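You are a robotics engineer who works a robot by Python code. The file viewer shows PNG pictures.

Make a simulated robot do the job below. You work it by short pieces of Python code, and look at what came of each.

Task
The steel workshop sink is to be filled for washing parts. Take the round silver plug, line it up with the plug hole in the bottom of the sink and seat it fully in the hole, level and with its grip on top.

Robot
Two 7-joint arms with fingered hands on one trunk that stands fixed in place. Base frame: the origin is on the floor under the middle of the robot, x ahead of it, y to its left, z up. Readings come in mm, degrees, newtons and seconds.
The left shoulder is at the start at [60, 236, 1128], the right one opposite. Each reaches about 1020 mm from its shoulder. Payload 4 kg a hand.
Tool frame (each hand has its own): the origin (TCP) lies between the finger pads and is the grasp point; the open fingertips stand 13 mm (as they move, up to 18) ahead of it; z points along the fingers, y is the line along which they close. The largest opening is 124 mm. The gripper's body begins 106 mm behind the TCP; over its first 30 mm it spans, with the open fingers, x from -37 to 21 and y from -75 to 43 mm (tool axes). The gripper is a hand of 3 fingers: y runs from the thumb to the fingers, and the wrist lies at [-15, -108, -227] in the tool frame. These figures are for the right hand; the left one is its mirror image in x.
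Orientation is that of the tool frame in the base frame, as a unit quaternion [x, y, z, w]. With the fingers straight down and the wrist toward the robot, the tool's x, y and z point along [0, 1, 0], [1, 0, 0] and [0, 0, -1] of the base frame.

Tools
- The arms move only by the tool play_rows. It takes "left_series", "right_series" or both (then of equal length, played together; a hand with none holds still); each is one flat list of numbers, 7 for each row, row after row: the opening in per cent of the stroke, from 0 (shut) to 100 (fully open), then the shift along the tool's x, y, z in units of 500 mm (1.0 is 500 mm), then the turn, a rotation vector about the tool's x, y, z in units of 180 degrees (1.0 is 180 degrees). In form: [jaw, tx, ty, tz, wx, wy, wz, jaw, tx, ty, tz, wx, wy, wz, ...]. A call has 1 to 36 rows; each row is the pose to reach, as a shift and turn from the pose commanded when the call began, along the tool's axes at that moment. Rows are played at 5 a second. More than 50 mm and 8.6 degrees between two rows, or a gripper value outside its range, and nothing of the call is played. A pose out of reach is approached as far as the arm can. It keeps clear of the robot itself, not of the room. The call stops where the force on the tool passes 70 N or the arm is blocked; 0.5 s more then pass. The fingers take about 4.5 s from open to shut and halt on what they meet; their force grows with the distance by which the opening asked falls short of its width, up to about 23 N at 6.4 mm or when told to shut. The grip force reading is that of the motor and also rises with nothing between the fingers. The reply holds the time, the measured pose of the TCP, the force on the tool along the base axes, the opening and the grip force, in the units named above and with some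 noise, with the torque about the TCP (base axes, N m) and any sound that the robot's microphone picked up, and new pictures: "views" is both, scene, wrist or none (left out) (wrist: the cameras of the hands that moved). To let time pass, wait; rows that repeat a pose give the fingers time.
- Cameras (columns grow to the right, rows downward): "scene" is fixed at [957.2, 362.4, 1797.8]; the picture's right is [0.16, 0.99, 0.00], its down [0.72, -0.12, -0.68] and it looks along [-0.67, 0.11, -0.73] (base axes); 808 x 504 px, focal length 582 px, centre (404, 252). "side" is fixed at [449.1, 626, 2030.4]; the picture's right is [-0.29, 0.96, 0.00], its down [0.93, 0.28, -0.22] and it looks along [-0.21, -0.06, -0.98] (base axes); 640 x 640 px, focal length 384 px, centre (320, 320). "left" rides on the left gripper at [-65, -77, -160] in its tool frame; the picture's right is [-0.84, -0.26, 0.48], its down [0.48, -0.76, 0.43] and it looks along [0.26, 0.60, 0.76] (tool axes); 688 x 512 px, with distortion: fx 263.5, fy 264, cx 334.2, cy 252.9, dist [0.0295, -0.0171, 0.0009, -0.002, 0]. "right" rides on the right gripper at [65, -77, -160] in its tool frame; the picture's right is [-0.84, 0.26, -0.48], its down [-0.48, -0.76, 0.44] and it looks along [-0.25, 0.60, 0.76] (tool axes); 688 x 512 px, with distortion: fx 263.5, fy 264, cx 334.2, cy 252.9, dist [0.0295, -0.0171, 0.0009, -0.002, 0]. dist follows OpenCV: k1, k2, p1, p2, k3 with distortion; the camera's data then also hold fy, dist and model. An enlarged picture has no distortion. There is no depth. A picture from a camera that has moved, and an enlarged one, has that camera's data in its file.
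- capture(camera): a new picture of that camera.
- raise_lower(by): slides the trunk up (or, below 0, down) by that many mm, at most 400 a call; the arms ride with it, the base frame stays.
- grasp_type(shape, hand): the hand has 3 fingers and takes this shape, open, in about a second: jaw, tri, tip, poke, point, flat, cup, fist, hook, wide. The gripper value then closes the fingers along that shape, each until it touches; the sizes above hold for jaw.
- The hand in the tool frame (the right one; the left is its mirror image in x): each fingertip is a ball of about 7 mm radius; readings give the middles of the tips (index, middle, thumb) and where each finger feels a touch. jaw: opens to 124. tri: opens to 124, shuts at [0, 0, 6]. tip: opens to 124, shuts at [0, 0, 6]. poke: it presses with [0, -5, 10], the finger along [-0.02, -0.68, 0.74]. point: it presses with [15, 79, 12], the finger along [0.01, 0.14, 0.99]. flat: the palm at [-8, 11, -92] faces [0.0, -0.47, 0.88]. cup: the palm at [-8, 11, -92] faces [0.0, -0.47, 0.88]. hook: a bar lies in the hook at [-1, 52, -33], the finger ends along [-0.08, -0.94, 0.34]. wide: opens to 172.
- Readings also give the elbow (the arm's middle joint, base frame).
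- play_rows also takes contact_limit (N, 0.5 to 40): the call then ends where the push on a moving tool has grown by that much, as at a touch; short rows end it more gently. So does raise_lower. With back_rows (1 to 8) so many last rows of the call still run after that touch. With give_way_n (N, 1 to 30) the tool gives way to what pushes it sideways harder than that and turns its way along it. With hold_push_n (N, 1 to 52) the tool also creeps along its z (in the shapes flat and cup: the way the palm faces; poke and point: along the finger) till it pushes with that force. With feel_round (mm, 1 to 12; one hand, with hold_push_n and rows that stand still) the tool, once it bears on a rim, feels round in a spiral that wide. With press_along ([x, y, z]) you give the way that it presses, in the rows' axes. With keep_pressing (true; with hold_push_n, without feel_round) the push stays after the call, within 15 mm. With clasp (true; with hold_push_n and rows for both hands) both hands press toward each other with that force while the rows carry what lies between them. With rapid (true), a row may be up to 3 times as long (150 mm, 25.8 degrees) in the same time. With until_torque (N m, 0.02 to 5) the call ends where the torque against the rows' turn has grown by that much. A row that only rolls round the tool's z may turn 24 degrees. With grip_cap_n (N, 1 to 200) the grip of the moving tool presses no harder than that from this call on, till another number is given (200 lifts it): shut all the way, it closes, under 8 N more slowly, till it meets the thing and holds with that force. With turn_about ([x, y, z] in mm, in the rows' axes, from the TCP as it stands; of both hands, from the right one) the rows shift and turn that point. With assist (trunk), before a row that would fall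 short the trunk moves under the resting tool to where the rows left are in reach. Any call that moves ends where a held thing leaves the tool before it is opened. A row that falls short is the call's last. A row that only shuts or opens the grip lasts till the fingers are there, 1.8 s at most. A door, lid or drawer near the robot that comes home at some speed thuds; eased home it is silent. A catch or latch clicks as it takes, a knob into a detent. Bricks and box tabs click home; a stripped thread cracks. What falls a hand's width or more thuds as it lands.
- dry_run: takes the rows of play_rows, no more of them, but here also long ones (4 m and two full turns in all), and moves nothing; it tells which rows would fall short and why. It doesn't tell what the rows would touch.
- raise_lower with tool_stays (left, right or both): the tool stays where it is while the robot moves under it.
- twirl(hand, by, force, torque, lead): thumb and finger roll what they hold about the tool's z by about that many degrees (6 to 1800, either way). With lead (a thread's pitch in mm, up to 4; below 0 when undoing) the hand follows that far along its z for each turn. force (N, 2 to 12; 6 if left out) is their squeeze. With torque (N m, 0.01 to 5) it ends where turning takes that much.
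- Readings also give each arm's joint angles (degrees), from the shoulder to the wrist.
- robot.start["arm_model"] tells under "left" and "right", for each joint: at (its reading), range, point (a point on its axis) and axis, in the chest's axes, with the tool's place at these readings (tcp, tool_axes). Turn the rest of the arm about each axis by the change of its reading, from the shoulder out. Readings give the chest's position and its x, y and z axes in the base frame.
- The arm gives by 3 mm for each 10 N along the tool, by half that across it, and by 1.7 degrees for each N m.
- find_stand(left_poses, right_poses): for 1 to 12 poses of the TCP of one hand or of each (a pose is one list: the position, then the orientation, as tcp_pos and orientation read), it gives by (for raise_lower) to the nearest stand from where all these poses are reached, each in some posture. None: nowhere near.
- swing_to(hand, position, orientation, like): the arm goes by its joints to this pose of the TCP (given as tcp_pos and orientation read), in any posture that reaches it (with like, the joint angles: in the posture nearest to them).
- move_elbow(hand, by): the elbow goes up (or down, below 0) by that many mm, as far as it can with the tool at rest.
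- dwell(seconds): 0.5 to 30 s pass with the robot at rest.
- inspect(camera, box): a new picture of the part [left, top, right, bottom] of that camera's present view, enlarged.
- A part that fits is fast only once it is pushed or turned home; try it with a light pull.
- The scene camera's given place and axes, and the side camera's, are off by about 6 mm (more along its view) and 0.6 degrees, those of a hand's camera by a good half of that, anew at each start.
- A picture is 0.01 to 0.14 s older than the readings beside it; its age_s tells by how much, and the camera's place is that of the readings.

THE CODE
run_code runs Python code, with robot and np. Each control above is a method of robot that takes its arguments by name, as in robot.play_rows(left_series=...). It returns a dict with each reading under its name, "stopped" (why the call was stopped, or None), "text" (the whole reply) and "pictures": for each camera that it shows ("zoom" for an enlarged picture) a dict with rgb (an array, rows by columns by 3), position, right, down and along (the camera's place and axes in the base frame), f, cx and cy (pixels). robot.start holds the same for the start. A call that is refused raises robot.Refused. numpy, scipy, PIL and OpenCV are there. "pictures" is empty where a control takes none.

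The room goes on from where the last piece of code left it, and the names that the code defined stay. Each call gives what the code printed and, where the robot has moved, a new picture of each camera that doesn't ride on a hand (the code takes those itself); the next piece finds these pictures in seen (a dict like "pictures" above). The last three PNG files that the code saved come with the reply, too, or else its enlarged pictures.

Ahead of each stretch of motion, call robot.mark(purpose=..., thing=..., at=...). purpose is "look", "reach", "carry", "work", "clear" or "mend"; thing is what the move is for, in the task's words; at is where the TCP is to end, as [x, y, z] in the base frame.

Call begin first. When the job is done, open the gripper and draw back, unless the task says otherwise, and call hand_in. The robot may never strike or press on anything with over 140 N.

Request:
begin()

```text
The code runs in /workdir/runs/start0.
time: 0.0
left_tcp_pos: [70.0, 687.1, 1179.4]
left_orientation: [0.708, 0.707, -0.001, 0.0]
left_wrist_force: [0.8, -0.5, -0.1]
left_wrist_torque: [0.01, 0.02, 0.0]
left_opening: 123.7
left_grasp_force: 0.0
left_shape: jaw
left_fingertips: [[-7.6, 69.0, 5.4], [8.1, 69.3, 5.8], [0.3, -68.8, 1.6]]
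left_joint angles: [78.9, -9.1, -23.1, 100.9, 37.4, 79.7, -113.2]
left_elbow: [40.6, 347.8, 1510.5]
right_tcp_pos: [625.3, 96.6, 1151.7]
right_orientation: [0.706, 0.708, -0.001, 0.0]
right_wrist_force: [0.4, -0.9, -0.6]
right_wrist_torque: [0.01, -0.02, 0.0]
right_opening: 123.8
right_grasp_force: 0.0
right_shape: jaw
right_fingertips: [[7.7, 68.9, 5.9], [-9.1, 68.0, 4.9], [-0.2, -68.9, 1.7]]
right_joint angles: [-41.2, 35.7, -1.9, 87.7, -50.6, 48.7, 65.2]
right_elbow: [259.1, -177.5, 1467.9]
trunk travel left (down, up): [-491.0, 99.0]
chest position: [0.5, 2.2, 1127.7]
chest axes: [[1.0, 0.0, -0.0009], [0.0, 1.0, -0.0014], [0.0009, 0.0014, 1.0]]
at 0 s; pictures: scene, side
```

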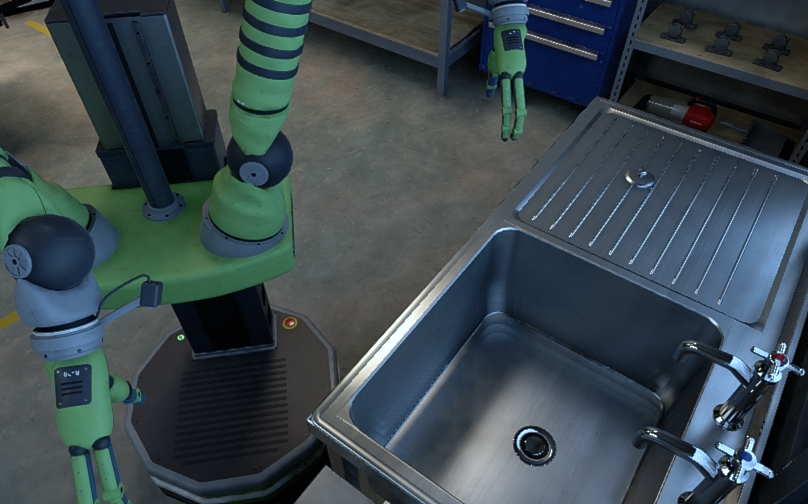

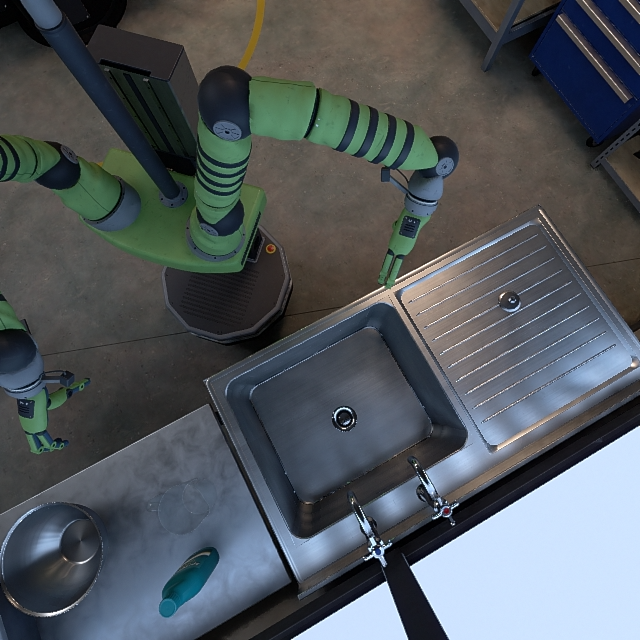

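```python
from PIL import Image
print(robot.start.keys())
print(robot.start['arm_model'])
P=robot.start['pictures']
for k,v in P.items(): print(k,{a:b for a,b in v.items() if a!='rgb'})
z1=robot.inspect(camera='scene',box=[600,148,680,208])['pictures']['zoom']
z2=robot.inspect(camera='side',box=[475,267,545,337])['pictures']['zoom']
for z in (z1,z2): print({a:b for a,b in z.items() if a!='rgb'}, z['rgb'].shape)
Image.fromarray(z1['rgb']).save('z1.png');Image.fromarray(z2['rgb']).save('z2.png')
```

```text
dict_keys(['stopped', 'text', 'time', 'left_tcp_pos', 'left_orientation', 'left_wrist_force', 'left_wrist_torque', 'left_opening', 'left_grasp_force', 'left_shape', 'left_fingertips', 'left_joint angles', 'left_elbow', 'right_tcp_pos', 'right_orientation', 'right_wrist_force', 'right_wrist_torque', 'right_opening', 'right_grasp_force', 'right_shape', 'right_fingertips', 'right_joint angles', 'right_elbow', 'trunk travel left (down, up)', 'chest position', 'chest axes', 'pictures', 'arm_model'])
{'left': {'at': [78.95, -9.13, -23.14, 100.87, 37.37, 79.7, -113.21], 'range': [[-129.0, 129.0], [-84.0, 118.0], [-147.0, 147.0], [2.0, 147.0], [-164.0, 164.0], [-115.0, 115.0], [-172.0, 172.0]], 'point': [[59.1, 175.2, -161.1], [59.0, 234.0, 0.7], [55.3, 256.8, 117.7], [38.2, 347.5, 383.2], [11.5, 469.6, 375.0], [-39.5, 698.1, 280.4], [2.7, 698.2, 224.5]], 'axis': [[-0.0008, 0.3416, 0.9399], [-0.9814, 0.1802, -0.0664], [0.0313, -0.1909, -0.9811], [-0.9769, -0.2135, 0.0104], [0.2018, -0.9049, 0.3748], [-0.7335, -0.3932, -0.5545], [-0.6026, -0.0014, 0.7981]], 'slides': [False, False, False, False, False, False, False], 'tcp': [68.3, 683.4, 53.7], 'tool_axes': [[0.0, 1.0, 0.0017], [1.0, 0.0, 0.0009], [0.0009, 0.0017, -1.0]]}, 'right': {'at': [-41.23, 35.68, -1.9, 87.74, -50.57, 48.68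, 65.17], 'range': [[-129.0, 129.0], [-84.0, 118.0], [-147.0, 147.0], [2.0, 147.0], [-164.0, 164.0], [-115.0, 115.0], [-172.0, 172.0]], 'point': [[59.1, -177.9, -161.6], [59.0, -237.2, 0.0], [111.2, -227.5, 106.8], [257.9, -178.1, 341.4], [351.4, -94.9, 337.2], [515.4, 77.4, 252.4], [557.6, 77.5, 196.5]], 'axis': [[0.0008, 0.3442, -0.9389], [-0.6593, 0.7061, 0.2583], [0.4379, 0.0814, 0.8953], [-0.6386, 0.7291, 0.2461], [0.6495, 0.6822, -0.3357], [-0.7243, 0.4209, -0.5461], [0.6025, 0.0014, -0.7981]], 'slides': [False, False, False, False, False, False, False], 'tcp': [623.2, 92.9, 25.8], 'tool_axes': [[0.0, 1.0, 0.0018], [1.0, 0.0, 0.0009], [0.0009, 0.0018, -1.0]]}}
scene {'position': array([ 957.2,  362.4, 1797.8]), 'right': array([0.1617, 0.9868, 0.    ]), 'down': array([ 0.7241, -0.1186, -0.6795]), 'along': array([-0.6705,  0.1098, -0.7337]), 'f': 582.5, 'cx': 404.0, 'cy': 252.0, 'age_s': 0.095}
right {'position': array([ 549.4,  160.2, 1313. ]), 'right': array([ 0.257 , -0.8374,  0.4824]), 'down': array([-0.761 , -0.483 , -0.4332]), 'along': array([ 0.5958, -0.2558, -0.7613]), 'f': 263.5, 'cx': 334.2, 'cy': 252.9, 'fy': 264.0, 'dist': array([ 0.0295, -0.0171,  0.0009, -0.002 ,  0.    ]), 'model': 'radial', 'age_s': 0.051}
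left {'position': array([  -7. ,  621.6, 1339.2]), 'right': array([-0.2564, -0.8382, -0.4814]), 'down': array([-0.7611,  0.4821, -0.4339]), 'along': array([ 0.5959,  0.2552, -0.7615]), 'f': 263.5, 'cx': 334.2, 'cy': 252.9, 'fy': 264.0, 'dist': array([ 0.0295, -0.0171,  0.0009, -0.002 ,  0.    ]), 'model': 'radial', 'age_s': 0.03}
side {'position': array([ 449.1,  626. , 2030.4]), 'right': array([-0.2913,  0.9566,  0.    ]), 'down': array([ 0.934 ,  0.2845, -0.216 ]), 'along': array([-0.2066, -0.0629, -0.9764]), 'f': 383.7, 'cx': 320.0, 'cy': 320.0, 'age_s': 0.079}
{'position': array([ 957.2,  362.4, 1797.8]), 'right': array([0.1617, 0.9868, 0.    ]), 'down': array([ 0.7241, -0.1186, -0.6795]), 'along': array([-0.6705,  0.1098, -0.7337]), 'f': 4893.2, 'cx': -1578.4, 'cy': 873.6, 'age_s': 0.095} (504, 808, 3)
{'position': array([ 449.1,  626. , 2030.4]), 'right': array([-0.2913,  0.9566,  0.    ]), 'down': array([ 0.934 ,  0.2845, -0.216 ]), 'along': array([-0.2066, -0.0629, -0.9764]), 'f': 3508.0, 'cx': -1417.1, 'cy': 484.6, 'age_s': 0.079} (640, 640, 3)
at 0 s; pictures: z1.png, z2.png
```

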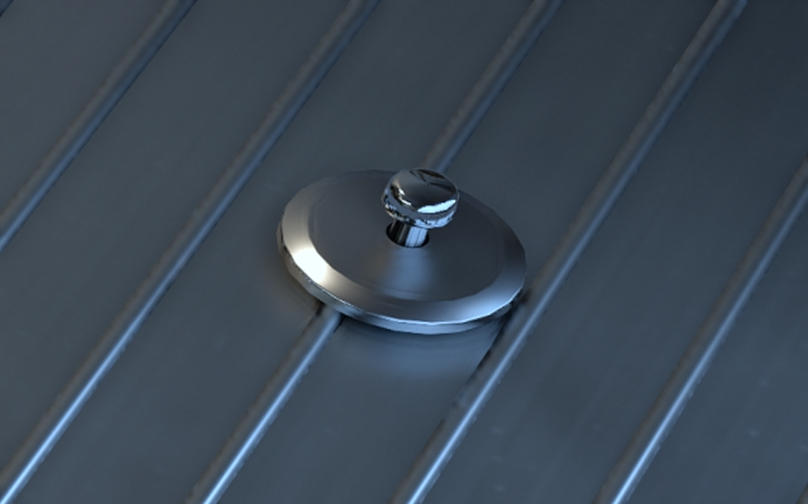

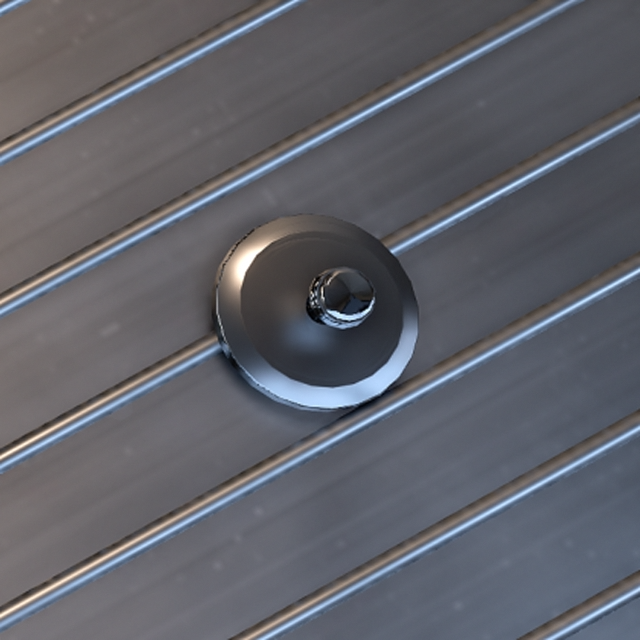

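```python
z3=robot.inspect(camera='scene',box=[495,415,575,475])['pictures']['zoom']
z4=robot.inspect(camera='side',box=[310,383,380,453])['pictures']['zoom']
for z in (z3,z4): print({a:b for a,b in z.items() if a!='rgb'}, z['rgb'].shape)
Image.fromarray(z3['rgb']).save('z3.png');Image.fromarray(z4['rgb']).save('z4.png')
Image.fromarray(P['left']['rgb']).save('l.png')
```

```text
{'position': array([ 957.2,  362.4, 1797.8]), 'right': array([0.1617, 0.9868, 0.    ]), 'down': array([ 0.7241, -0.1186, -0.6795]), 'along': array([-0.6705,  0.1098, -0.7337]), 'f': 4893.2, 'cx': -696.4, 'cy': -1369.2, 'age_s': 0.095} (504, 808, 3)
{'position': array([ 449.1,  626. , 2030.4]), 'right': array([-0.2913,  0.9566,  0.    ]), 'down': array([ 0.934 ,  0.2845, -0.216 ]), 'along': array([-0.2066, -0.0629, -0.9764]), 'f': 3508.0, 'cx': 91.4, 'cy': -576.0, 'age_s': 0.079} (640, 640, 3)
at 0 s; pictures: z3.png, z4.png, l.png
```

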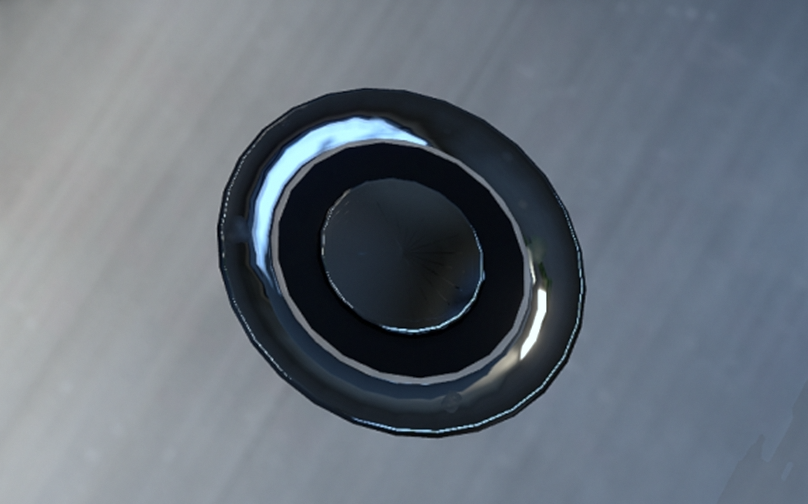

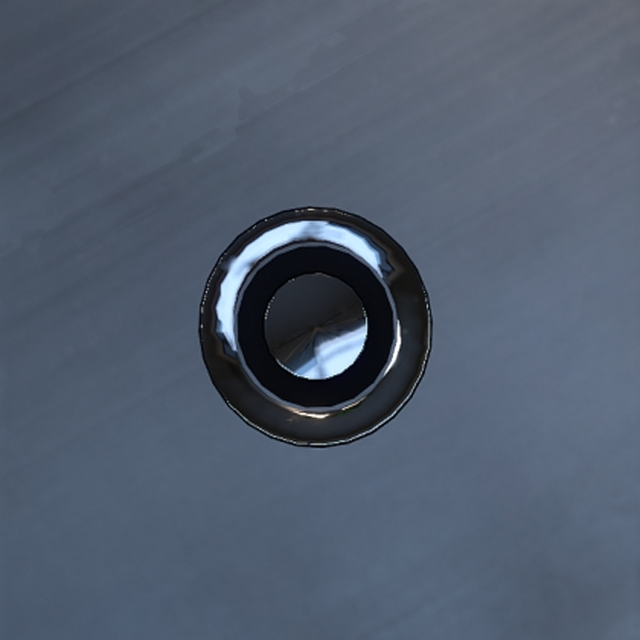

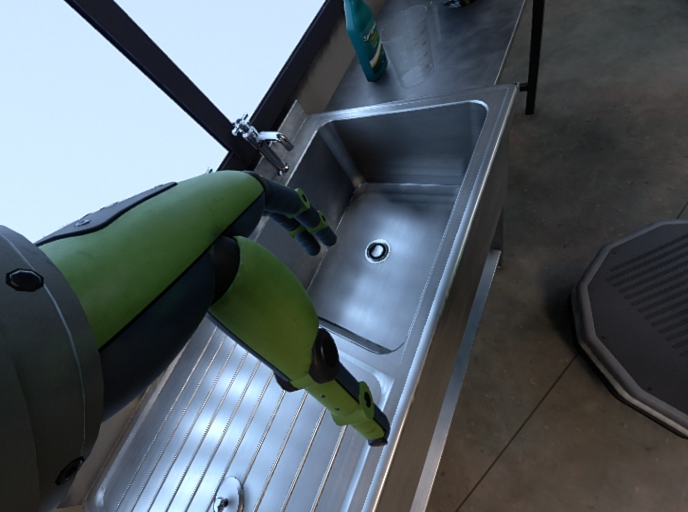

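```python
import cv2
from scipy.spatial.transform import Rotation as R
np.set_printoptions(precision=2,suppress=True)
def ray(c,u,v):
    if 'dist' in c and c.get('dist') is not None:
        K=np.array([[c['f'],0,c['cx']],[0,c.get('fy',c['f']),c['cy']],[0,0,1]])
        x,y=cv2.undistortPoints(np.array([[[u,v]]],float),K,np.array(c['dist']))[0,0]
    else:
        x,y=(u-c['cx'])/c['f'],(v-c['cy'])/c['f']
    d=c['along']+x*c['right']+y*c['down']
    return np.array(c['position'],float),d/np.linalg.norm(d)
def tri(*obs):
    A=np.zeros((3,3));b=np.zeros(3);rs=[ray(*o) for o in obs]
    for o,d in rs:
        M=np.eye(3)-np.outer(d,d);A+=M;b+=M@o
    p=np.linalg.solve(A,b)
    return p,[round(float(np.linalg.norm(np.cross(p-o,d))),1) for o,d in rs]
def onz(c,u,v,z):
    o,d=ray(c,u,v);return o+d*(z-o[2])/d[2]
def proj(c,p):
    q=np.atleast_2d(p)-c['position'];X=np.stack([q@c['right'],q@c['down'],q@c['along']],1)
    if c.get('dist') is not None:
        K=np.array([[c['f'],0,c['cx']],[0,c.get('fy',c['f']),c['cy']],[0,0,1]])
        return cv2.projectPoints(X,np.zeros(3),np.zeros(3),K,np.array(c['dist']))[0][:,0]
    return np.stack([c['cx']+c['f']*X[:,0]/X[:,2],c['cy']+c['f']*X[:,1]/X[:,2]],1)
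S,D,L0=P['scene'],P['side'],P['left']
print('knob',tri((z1,422,192),(z2,346,294)))
print('plug top',tri((z1,407,235),(z2,322,308)), tri((z1,407,235),(z2,322,308),(L0,228,500)))
print('hole',tri((z3,402,262),(z4,316,327)),tri((z3,402,262),(z4,316,327),(L0,377,251)))
print('corner near-left',tri((S,310,419),(D,205,381),(L0,517,85)))
print('corner far', tri((S,597,97),(D,539,205)))
print('tap1 top',tri((S,781,357),(D,447,511)),'tap2 top',tri((S,747,456),(D,377,551)))
print('spout1',tri((S,678,357),(D,411,460)),'spout2',tri((S,638,444),(D,351,497)))
z5=robot.inspect(camera='left',box=[347,226,407,276])['pictures']['zoom']
z6=robot.inspect(camera='left',box=[190,452,270,512])['pictures']['zoom']
Image.fromarray(z5['rgb']).save('z5.png');Image.fromarray(z6['rgb']).save('z6.png');Image.fromarray(P['right']['rgb']).save('r.png')
```

```text
knob (array([ -16.84, 1092.3 ,  915.66]), [1.4, 1.4])
plug top (array([ -15.81, 1091.82,  900.94]), [1.5, 1.5]) (array([ -11.32, 1088.06,  904.14]), [2.2, 3.6, 4.3])
hole (array([469.93, 724.58, 606.48]), [0.2, 0.2]) (array([472.92, 721.94, 618.83]), [2.1, 3.6, 2.0])
corner near-left (array([481.51, 282.05, 894.08]), [0.9, 1.7, 0.9])
corner far (array([-360.13, 1121.8 ,  898.84]), [2.3, 2.3])
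tap1 top (array([ 591.36,  973.32, 1078.33]), [0.1, 0.1]) tap2 top (array([ 718.56,  842.34, 1078.24]), [0.9, 0.9])
spout1 (array([513.52, 892.2 , 978.29]), [0.9, 0.9]) spout2 (array([643.95, 765.93, 976.52]), [3.1, 3.1])
at 0 s; pictures: z5.png, z6.png, r.png
```

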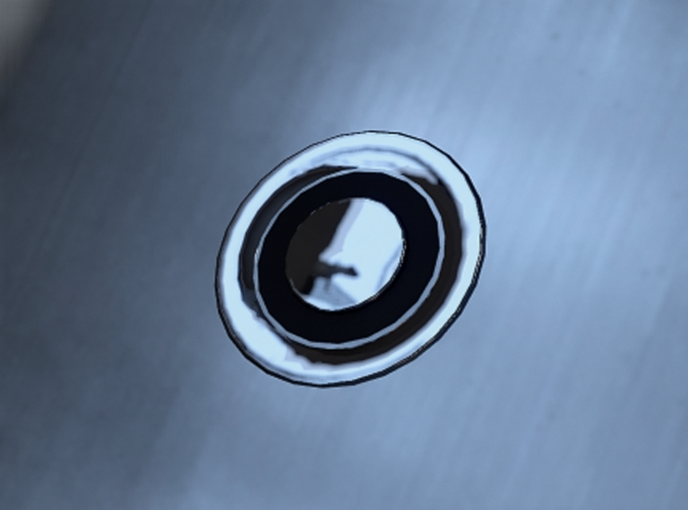

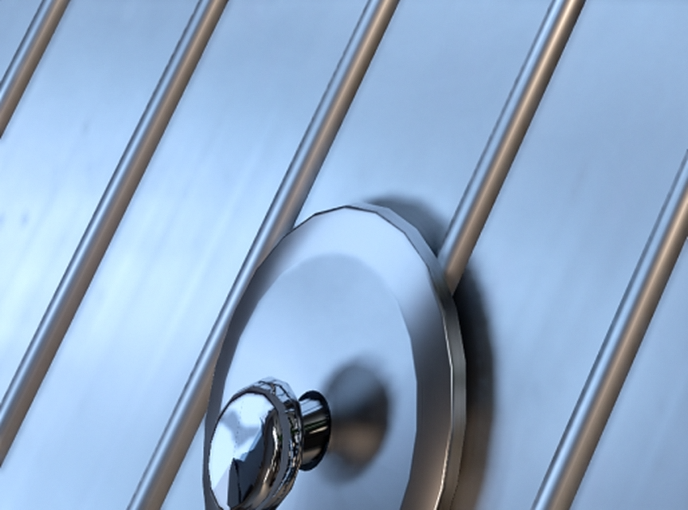

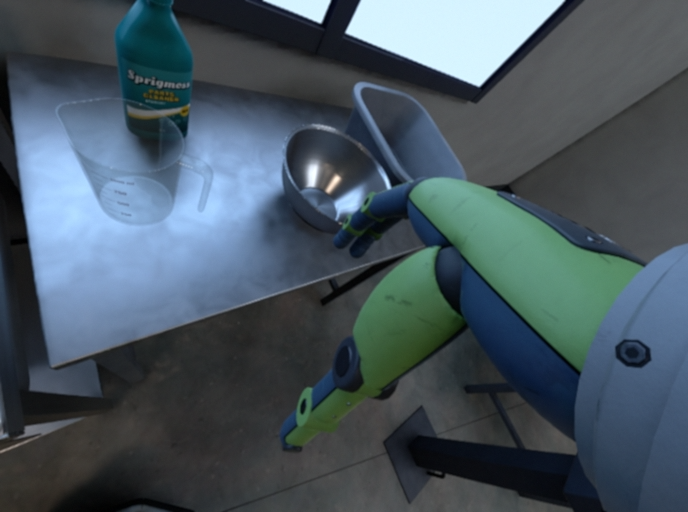

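```python
def crop(z,box,s,name,gamma=0.7):
    im=(255*(z['rgb']/255.)**gamma).astype(np.uint8)
    im=Image.fromarray(im).crop(box); im=im.resize((im.width*s,im.height*s),Image.BICUBIC); im.save(name)
crop(z1,(260,150,550,350),4,'a.png')
crop(z2,(200,195,440,435),4,'b.png')
print({a:b for a,b in z6.items() if a!='rgb'})
```

```text
{'position': array([  -7. ,  621.6, 1339.2]), 'right': array([-0.26, -0.84, -0.48]), 'down': array([-0.76,  0.48, -0.43]), 'along': array([ 0.6 ,  0.26, -0.76]), 'f': 2265.5, 'cx': 1221.7, 'cy': -1679.3, 'age_s': 0.03}
at 0 s; pictures: a.png, b.png
```

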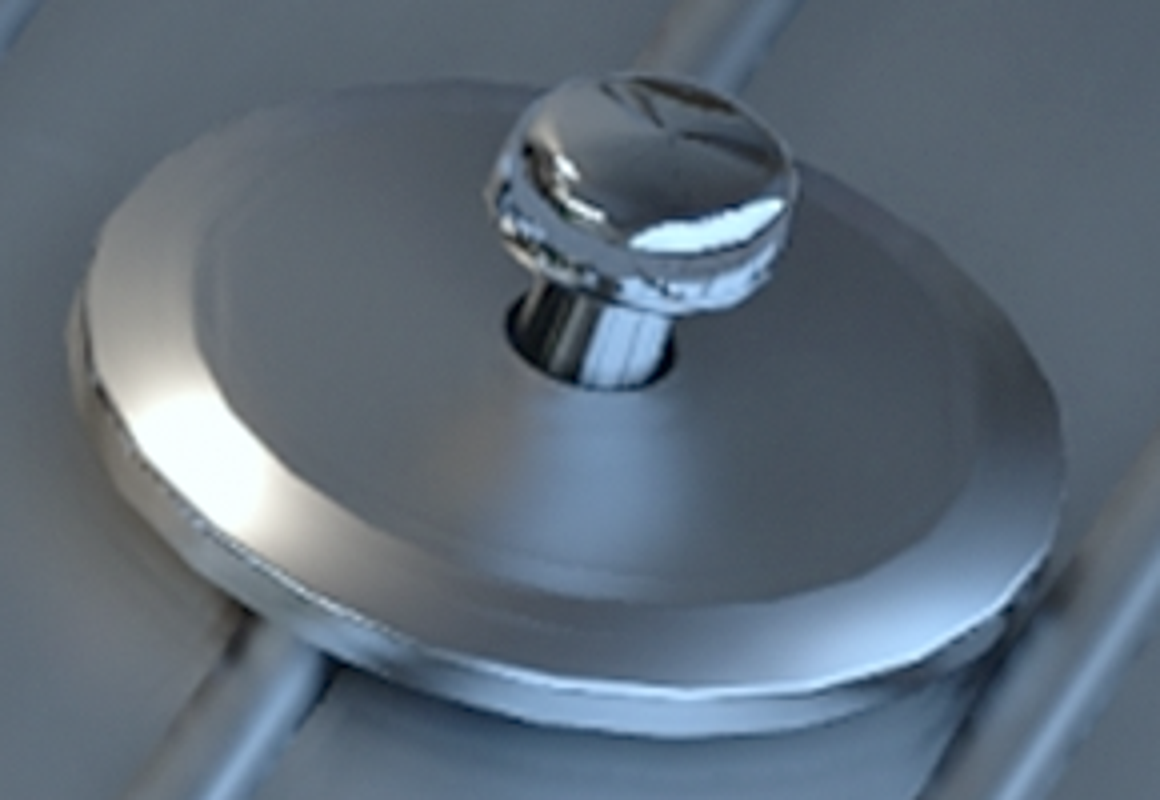

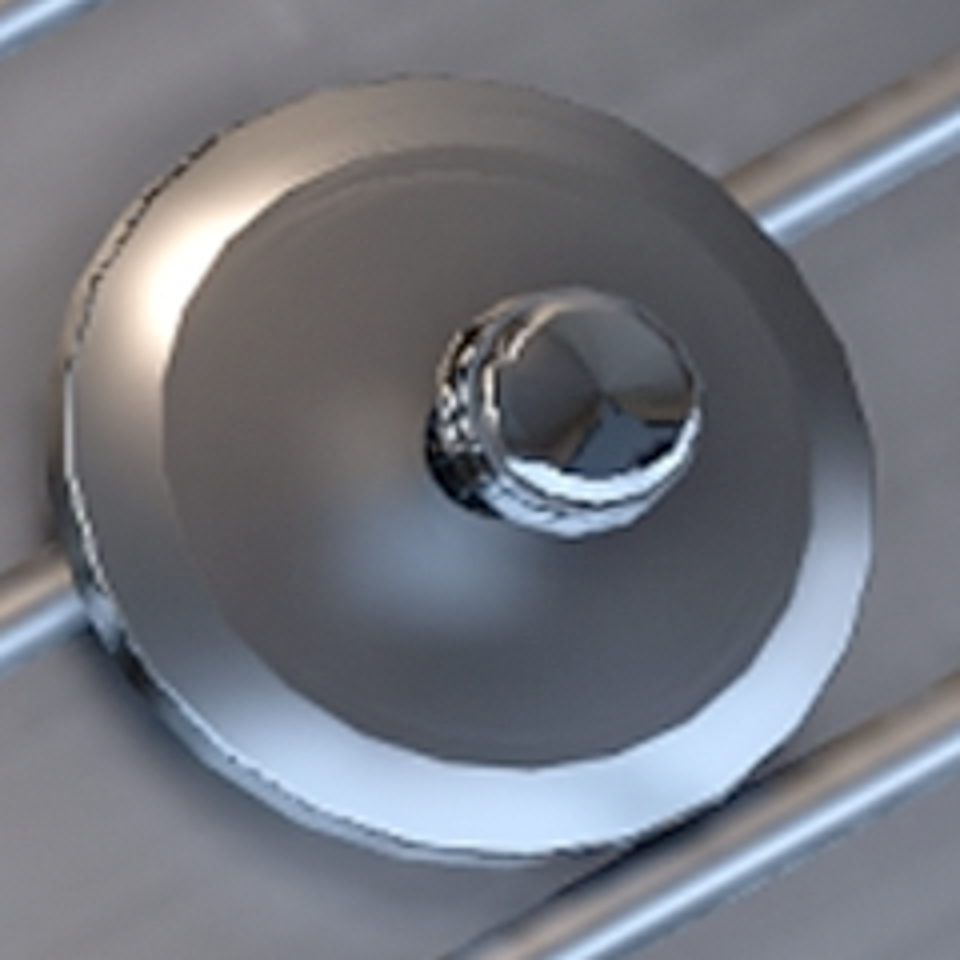

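```python
from scipy.optimize import least_squares
A=lambda pts:[(260+x/4,150+y/4) for x,y in pts]
B=lambda pts:[(200+x/4,195+y/4) for x,y in pts]
rim1=A([(88,290),(97,240),(150,168),(270,105),(440,78),(930,240),(1010,325),(1058,420),(1062,490),(1045,555),(990,615),(915,660),(810,688),(690,695),(560,684),(420,645),(300,590),(200,520),(130,440),(95,360)])
rim2=B([(70,370),(105,270),(165,185),(250,120),(350,83),(440,75),(560,95),(660,140),(790,260),(845,350),(873,460),(868,580),(835,680),(770,765),(690,822),(590,852),(480,855),(360,828),(250,775),(160,690),(100,590),(70,480)])
rim3=[(205,430),(222,350),(250,280),(297,226),(350,207),(380,214),(410,238),(436,280),(453,345),(455,420),(442,495)]
in1=A([(195,310),(205,370),(235,420),(290,475),(370,530),(590,598),(790,595),(865,570),(930,530),(975,450),(200,250)])
in2=B([(163,400),(180,320),(225,243),(290,185),(370,152),(450,145),(812,500),(795,600),(755,670),(690,727),(610,760),(530,770),(440,762),(350,728),(270,665),(205,580)])
def circ_res(c,pts,C,n,r):
    out=[]
    for u,v in pts:
        o,d=ray(c,u,v);p=o+d*((C-o)@n)/(d@n);out.append(np.linalg.norm(p-C)-r)
    return out
def nrm(a,b): n=np.array([a,b,1.]);return n/np.linalg.norm(n)
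def fitc(c,pts,z,free=True):
    c0=np.mean([onz(c,u,v,z) for u,v in pts],0)
    f=lambda x:circ_res(c,pts,np.array([x[0],x[1],z]),nrm(x[3],x[4]) if free else nrm(0,0),x[2])
    s=least_squares(f,[c0[0],c0[1],30,0,0]);return s.x*[1,1,1,57.3,57.3],np.std(s.fun).round(2)
for c,p,z in((z1,rim1,900),(z2,rim2,900),(z6,rim3,900),(z1,in1,903),(z2,in2,903)): print(fitc(c,p,z))
print(tri((z1,*A([(668,135)])[0]),(z2,*B([(606,398)])[0]),(z6,238,455)))
print(tri((z1,*A([(591,335)])[0]),(z2,*B([(497,450)])[0]),(z6,311,431)))
```

```text
(array([ -12.02, 1090.98,   33.51,    0.58,   -0.15]), np.float64(0.11))
(array([ -15.34, 1089.73,   33.75,    0.61,    0.5 ]), np.float64(0.16))
(array([ -10.49, 1087.43,   32.79,   -0.29,   -1.9 ]), np.float64(0.14))
(array([ -11.04, 1090.39,   26.73,   -0.39,   -1.16]), np.float64(0.12))
(array([ -15.27, 1089.6 ,   27.22,   -1.22,    0.91]), np.float64(0.11))
(array([ -12.8 , 1089.97,  921.88]), [1.3, 2.2, 2.2])
(array([ -13.03, 1089.87,  903.92]), [1.5, 2.5, 2.1])
at 0 s; pictures: none, as the robot has not moved
```

```python
def overlay(z,circs,box,s,name,gamma=0.7,pts=()):
    im=(255*(z['rgb']/255.)**gamma).astype(np.uint8)
    im=Image.fromarray(im).crop(box); im=np.array(im.resize((int(im.width*s),int(im.height*s)),Image.BICUBIC))
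    t=np.linspace(0,2*np.pi,60)
    for C,r,col in circs:
        uv=proj(z,np.array(C)+np.stack([r*np.cos(t),r*np.sin(t),0*t],1))
        for u,v in uv: cv2.circle(im,(int(round((u-box[0])*s)),int(round((v-box[1])*s))),1,col,-1)
    for p,col in pts:
        u,v=proj(z,p)[0];cv2.drawMarker(im,(int(round((u-box[0])*s)),int(round((v-box[1])*s))),col,cv2.MARKER_CROSS,12,1)
    Image.fromarray(im).save(name)
b=onz(z1,*A([(591,335)])[0],904);print(b)
Z=np.array([0,0,1.])
overlay(z1,[(b,5.7,(255,0,0)),(b+17.5*Z,8.5,(0,255,0)),(b+15.5*Z,10.3,(255,255,0)),(b+12*Z,10.3,(255,0,255)),(b-3.5*Z,33.4,(255,0,0)),(b-8*Z,32.5,(0,255,0))],(260,150,550,350),4,'a.png')
ho3=[(218,232),(232,170),(262,130),(312,99),(380,87),(450,103),(520,146),(565,200),(584,265),(578,330),(545,390),(490,425),(430,437),(360,425),(295,385),(245,325)]
hi3=[(271,240),(283,195),(320,156),(380,139),(440,152),(495,188),(523,232),(531,285),(515,335),(475,371),(420,385),(365,375),(310,338),(282,295)]
ho4=[(199,330),(212,272),(250,228),(310,207),(370,222),(415,265),(433,325),(420,382),(380,428),(320,447),(260,432),(215,388)]
ho5=[(215,285),(228,230),(275,170),(330,138),(380,130),(440,148),(475,185),(486,235),(470,295),(420,352),(370,379),(320,387),(265,370),(228,332)]
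for c,p in((z3,ho3),(z3,hi3),(z4,ho4),(z5,ho5)): print(fitc(c,p,618,False))
def quat(yaw,tilt=0):
    a=np.radians(yaw);y=np.array([np.cos(a),np.sin(a),0]);z=np.array([0,0,-1.]);x=np.cross(y,z)
    return (R.from_matrix(np.stack([x,y,z],1))*R.from_rotvec([-np.radians(tilt),0,0])).as_quat()
for yaw in (45,60,75,90):
    print(yaw,robot.find_stand(left_poses=[[-12,1089,920,*quat(yaw)],[-12,1089,990,*quat(yaw)]])['text'])
for yaw in (20,45,70):
    print(yaw,robot.find_stand(left_poses=[[472,722,630,*quat(yaw)],[472,722,950,*quat(yaw)]])['text'])
```

```text
[ -12.42 1091.26  904.  ]
(array([473.3 , 721.18,  45.63,   0.  ,   0.  ]), np.float64(0.29))
(array([473.94, 720.79,  32.31,   0.  ,   0.  ]), np.float64(0.28))
(array([469.69, 723.83,  45.45,   0.  ,   0.  ]), np.float64(0.19))
(array([474.58, 720.36,  45.39,   0.  ,   0.  ]), np.float64(0.32))
45 by: None
60 by: None
75 by: None
90 by: None
20 by: 0.0
45 by: 0.0
70 by: 0.0
at 0 s; pictures: scene, side, a.png
```

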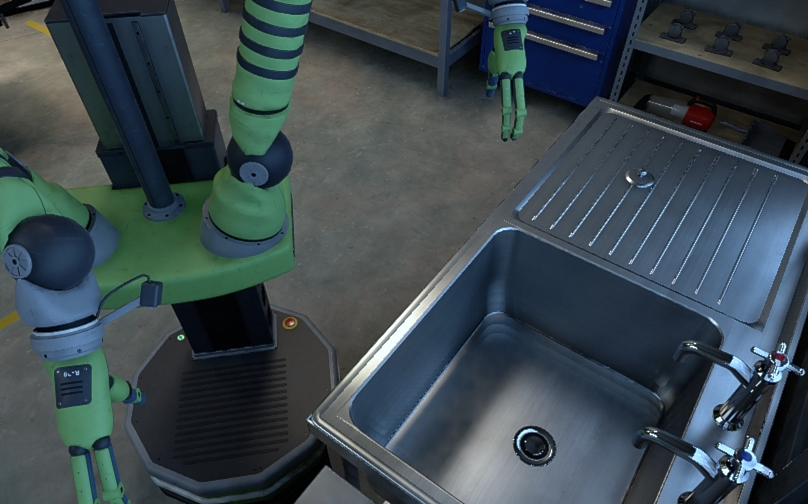

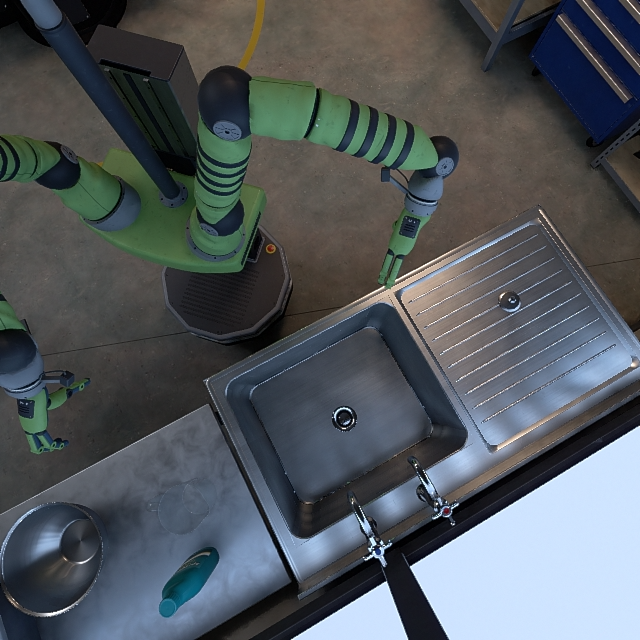

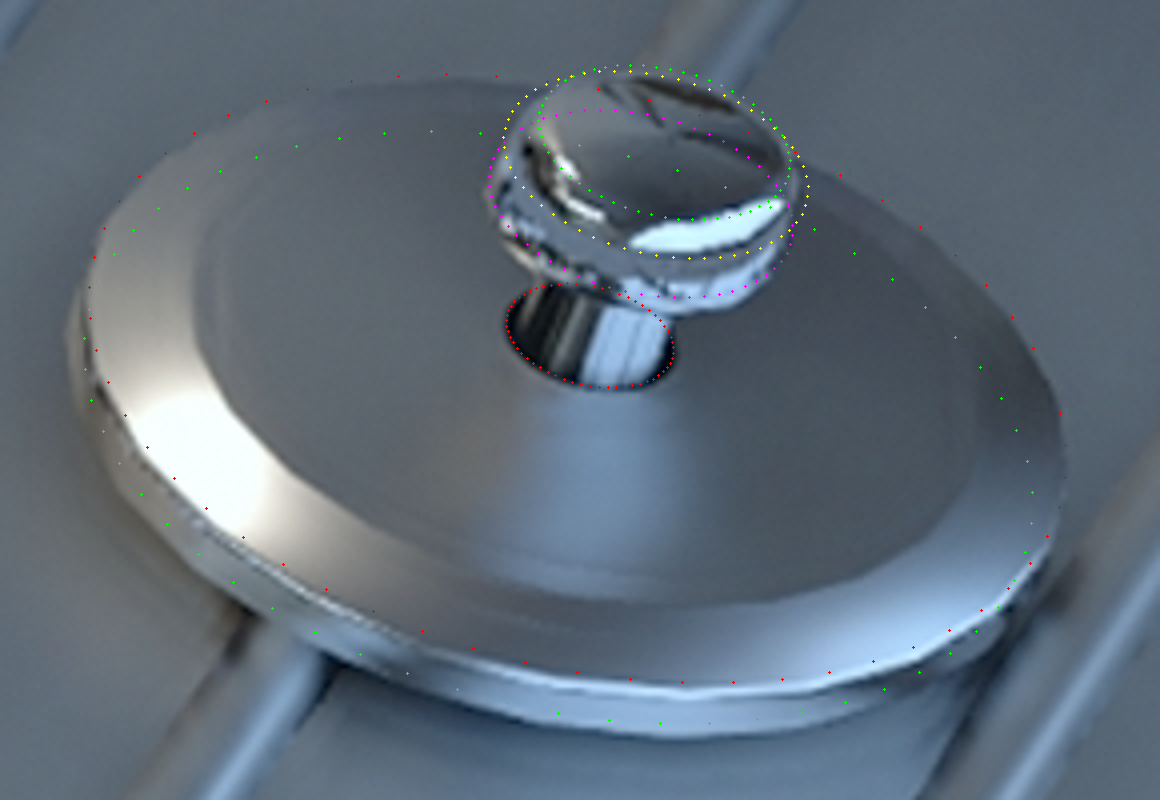

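```python
AM=robot.start['arm_model']['left']
pts=np.array(AM['point']);axs=np.array(AM['axis']);q0=np.array(AM['at']);rng=np.array(AM['range'])
print(np.linalg.norm(pts[3]-pts[1]),np.linalg.norm(pts[5]-pts[3]))
st=robot.start
def rel(p0,q_0,p,q,jaw):
    R0=R.from_quat(q_0)
    return [float(jaw),*(R0.inv().apply(np.array(p,float)-p0)/500),*((R0.inv()*R.from_quat(q)).as_rotvec()/np.pi)]
p0=np.array(st['left_tcp_pos']);o0=np.array(st['left_orientation'])
for yaw in (75,90,100,110):
  for tilt in (0,5,10,15,20):
    a=robot.find_stand(left_poses=[[-12,1089,918,*quat(yaw,tilt)],[-12,1089,960,*quat(yaw,tilt)]])['text']
    print(yaw,tilt,a, R.from_quat(quat(yaw,tilt)).apply([0,0,1]))
for yaw,tilt in ((90,0),(100,0),(90,10)):
    print(yaw,tilt,robot.dry_run(left_series=rel(p0,o0,[-12,1089,918],quat(yaw,tilt),40))['text'])
```

```text
399.5261443260003 373.5311098155012
75 0 by: None [ 0.  0. -1.]
75 5 by: None [ 0.02  0.08 -1.  ]
75 10 by: 0.0 [ 0.04  0.17 -0.98]
75 15 by: 0.0 [ 0.07  0.25 -0.97]
75 20 by: 0.0 [ 0.09  0.33 -0.94]
90 0 by: None [ 0.  0. -1.]
90 5 by: 0.0 [ 0.    0.09 -1.  ]
90 10 by: 0.0 [ 0.    0.17 -0.98]
90 15 by: 0.0 [ 0.    0.26 -0.97]
90 20 by: 0.0 [ 0.    0.34 -0.94]
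100 0 by: None [ 0.  0. -1.]
100 5 by: 0.0 [-0.02  0.09 -1.  ]
100 10 by: 0.0 [-0.03  0.17 -0.98]
100 15 by: 0.0 [-0.04  0.25 -0.97]
100 20 by: 0.0 [-0.06  0.34 -0.94]
110 0 by: None [ 0.  0. -1.]
110 5 by: 0.0 [-0.03  0.08 -1.  ]
110 10 by: 0.0 [-0.06  0.16 -0.98]
110 15 by: 0.0 [-0.09  0.24 -0.97]
110 20 by: 0.0 [-0.12  0.32 -0.94]
90 0 every row is in reach
left fingertips at the last pose, as now bent (base frame): [[-5.0, 1157.0, 914.0], [-22.0, 1157.0, 914.0], [-13.0, 1019.0, 917.0]]
100 0 every row is in reach
left fingertips at the last pose, as now bent (base frame): [[-17.0, 1157.0, 914.0], [-34.0, 1154.0, 914.0], [-1.0, 1020.0, 917.0]]
90 10 every row is in reach
left fingertips at the last pose, as now bent (base frame): [[-5.0, 1157.0, 926.0], [-22.0, 1156.0, 926.0], [-13.0, 1020.0, 905.0]]
at 0 s; pictures: scene, side
```

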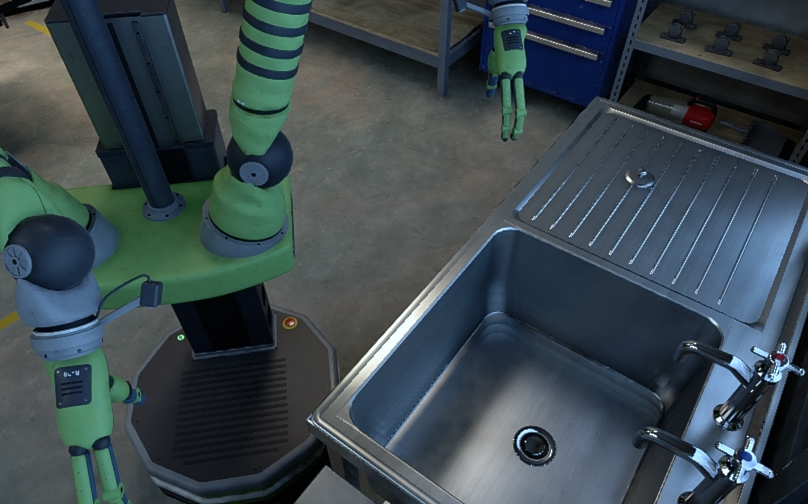

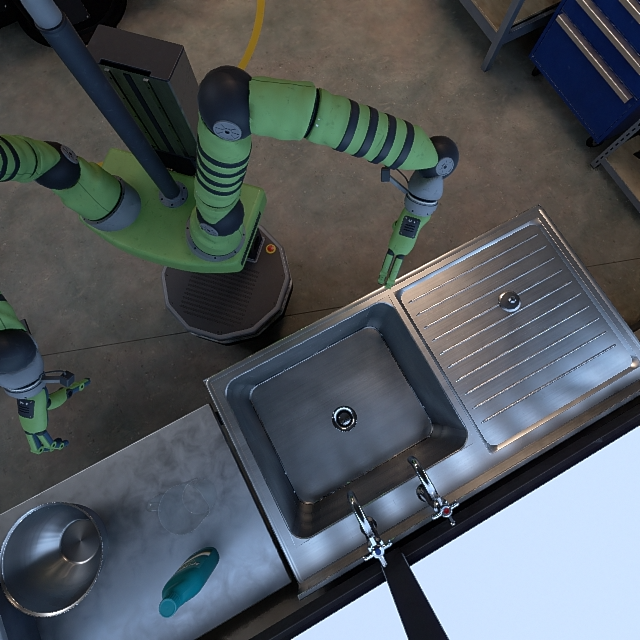

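```python
from scipy.spatial.transform import Slerp
cmd={'p':p0.copy(),'q':quat(0),'j':100.}
def ease(n): return (1-np.cos(np.pi*np.arange(1,n+1)/n))/2
def bez(ctrl,s):
    c=[np.array(x,float) for x in ctrl]
    while len(c)>1: c=[(1-s)*a+s*b for a,b in zip(c[:-1],c[1:])]
    return c[0]
def path(p,q,j,n,via=()):
    sl=Slerp([0,1],R.from_quat([cmd['q'],q]))
    return [(bez([cmd['p'],*via,p],s),sl(min(s,1)).as_quat(),cmd['j']+(j-cmd['j'])*(i+1)/n) for i,s in enumerate(ease(n))]
def rows(ps): return [float(x) for p,q,j in ps for x in rel(cmd['p'],cmd['q'],p,q,j)]
def show(r): print('\n'.join(l for l in r['text'].split('\n') if not l.startswith('right_') and not l.startswith('chest axes')))
def play(ps,**k):
    r=robot.play_rows(left_series=rows(ps),**k)
    cmd.update(p=np.array(ps[-1][0]),q=ps[-1][1],j=ps[-1][2])
    if r['stopped']: cmd.update(p=np.array(r['left_tcp_pos']))
    show(r);return r
tgt=[-12,1088,965]
ps=path(tgt,quat(90),40,20,via=[[10,1000,1100]])
d=robot.dry_run(left_series=rows(ps));print(d['text'])
if d['text'].startswith('every row'):
    robot.mark(purpose='reach',thing='round silver plug',at=tgt)
    r=play(ps)
    c1=robot.capture(camera='left')['pictures']['left'];Image.fromarray(c1['rgb']).save('l.png')
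```

```text
every row is in reach
left fingertips at the last pose, as now bent (base frame): [[-5.0, 1155.0, 960.0], [-22.0, 1155.0, 960.0], [-13.0, 1017.0, 963.0]]
time: 5.5
left_tcp_pos: [-12.4, 1085.9, 966.9]
left_orientation: [0.002, 1.0, -0.001, 0.001]
left_wrist_force: [0.5, -0.2, 0.2]
left_wrist_torque: [-0.02, -0.02, -0.03]
left_opening: 48.9
left_grasp_force: 0.0
left_shape: jaw
left_fingertips: [[-8.0, 31.6, 4.8], [8.8, 32.5, 4.6], [0.2, -32.8, 6.9]]
left_joint angles: [83.1, 49.8, -43.0, 39.9, 55.4, 44.9, -28.1]
left_elbow: [70.4, 621.0, 1238.1]
left joints allow a turn about the tool's z of: [20.0, -50.0]
trunk travel left (down, up): [-491.0, 99.0]
chest position: [0.8, 1.1, 1128.0]
at 6 s; pictures: scene, side, l.png
```

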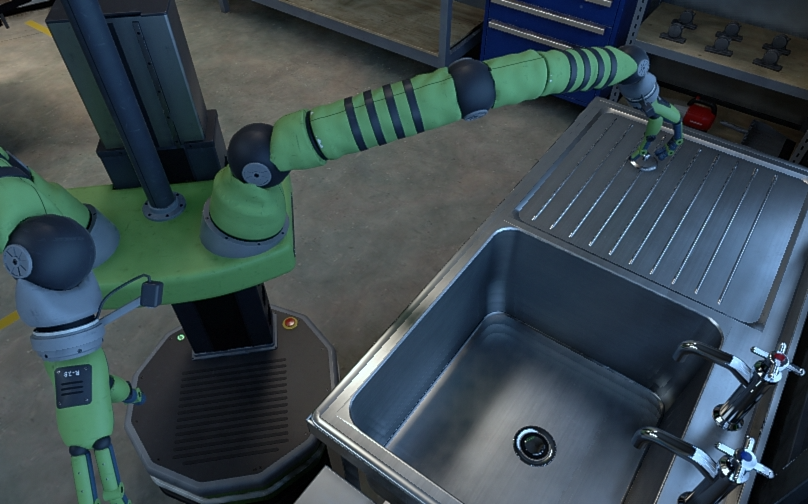

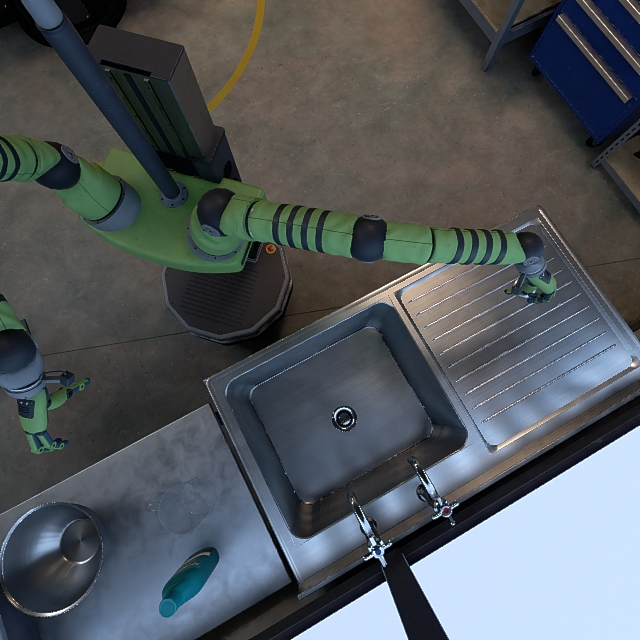

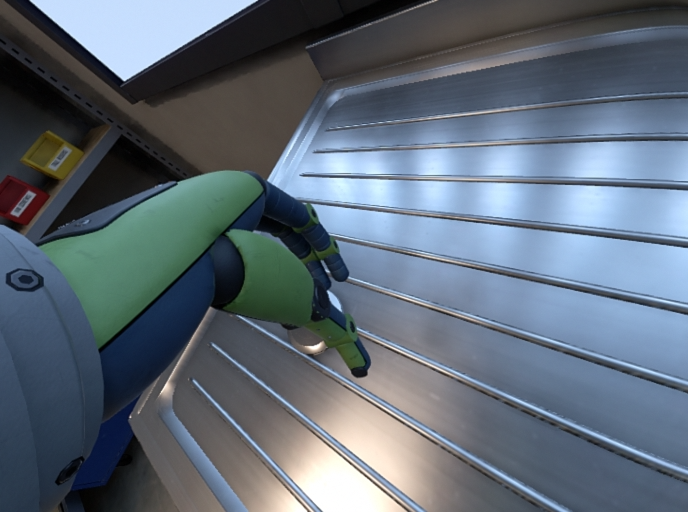

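```python
def tips(r): return np.array(r['left_tcp_pos'])+R.from_quat(r['left_orientation']).apply(np.array(r['left_fingertips']))
y1=robot.inspect(camera='scene',box=[590,120,710,195])['pictures']['zoom']
y2=robot.inspect(camera='side',box=[485,260,565,340])['pictures']['zoom']
y3=robot.inspect(camera='left',box=[245,255,420,385])['pictures']['zoom']
T=tips(r);print(T)
def plugc(b): b=np.array(b,float);return [(b+17.5*Z,8.5,(0,255,0)),(b+13*Z,10.3,(255,255,0)),(b-4*Z,33.4,(255,0,0))]
def ov(z,name,circs,T=(),s=1.5,box=None):
    h,w=z['rgb'].shape[:2];box=box or (0,0,w,h)
    overlay(z,circs,box,s,name,pts=[(t,(255,0,255)) for t in T])
    im=np.array(Image.open(name))
    for t in T:
        d=t-z['position'];d/=np.linalg.norm(d);a=np.cross(d,[1,0,0]);a/=np.linalg.norm(a);b_=np.cross(d,a)
        for th in np.linspace(0,6.283,40):
            u,v=proj(z,t+7*(a*np.cos(th)+b_*np.sin(th)))[0];cv2.circle(im,(int(round((u-box[0])*s)),int(round((v-box[1])*s))),1,(255,0,255),-1)
    Image.fromarray(im).save(name)
for z,n in ((y1,'a.png'),(y2,'b.png'),(y3,'c.png')): ov(z,n,plugc([-13,1089.9,904]),T)
```

```text
[[  -4.26 1117.46  962.05]
 [ -21.06 1118.43  962.22]
 [ -12.72 1053.09  960.07]]
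at 6 s; pictures: a.png, b.png, c.png
```

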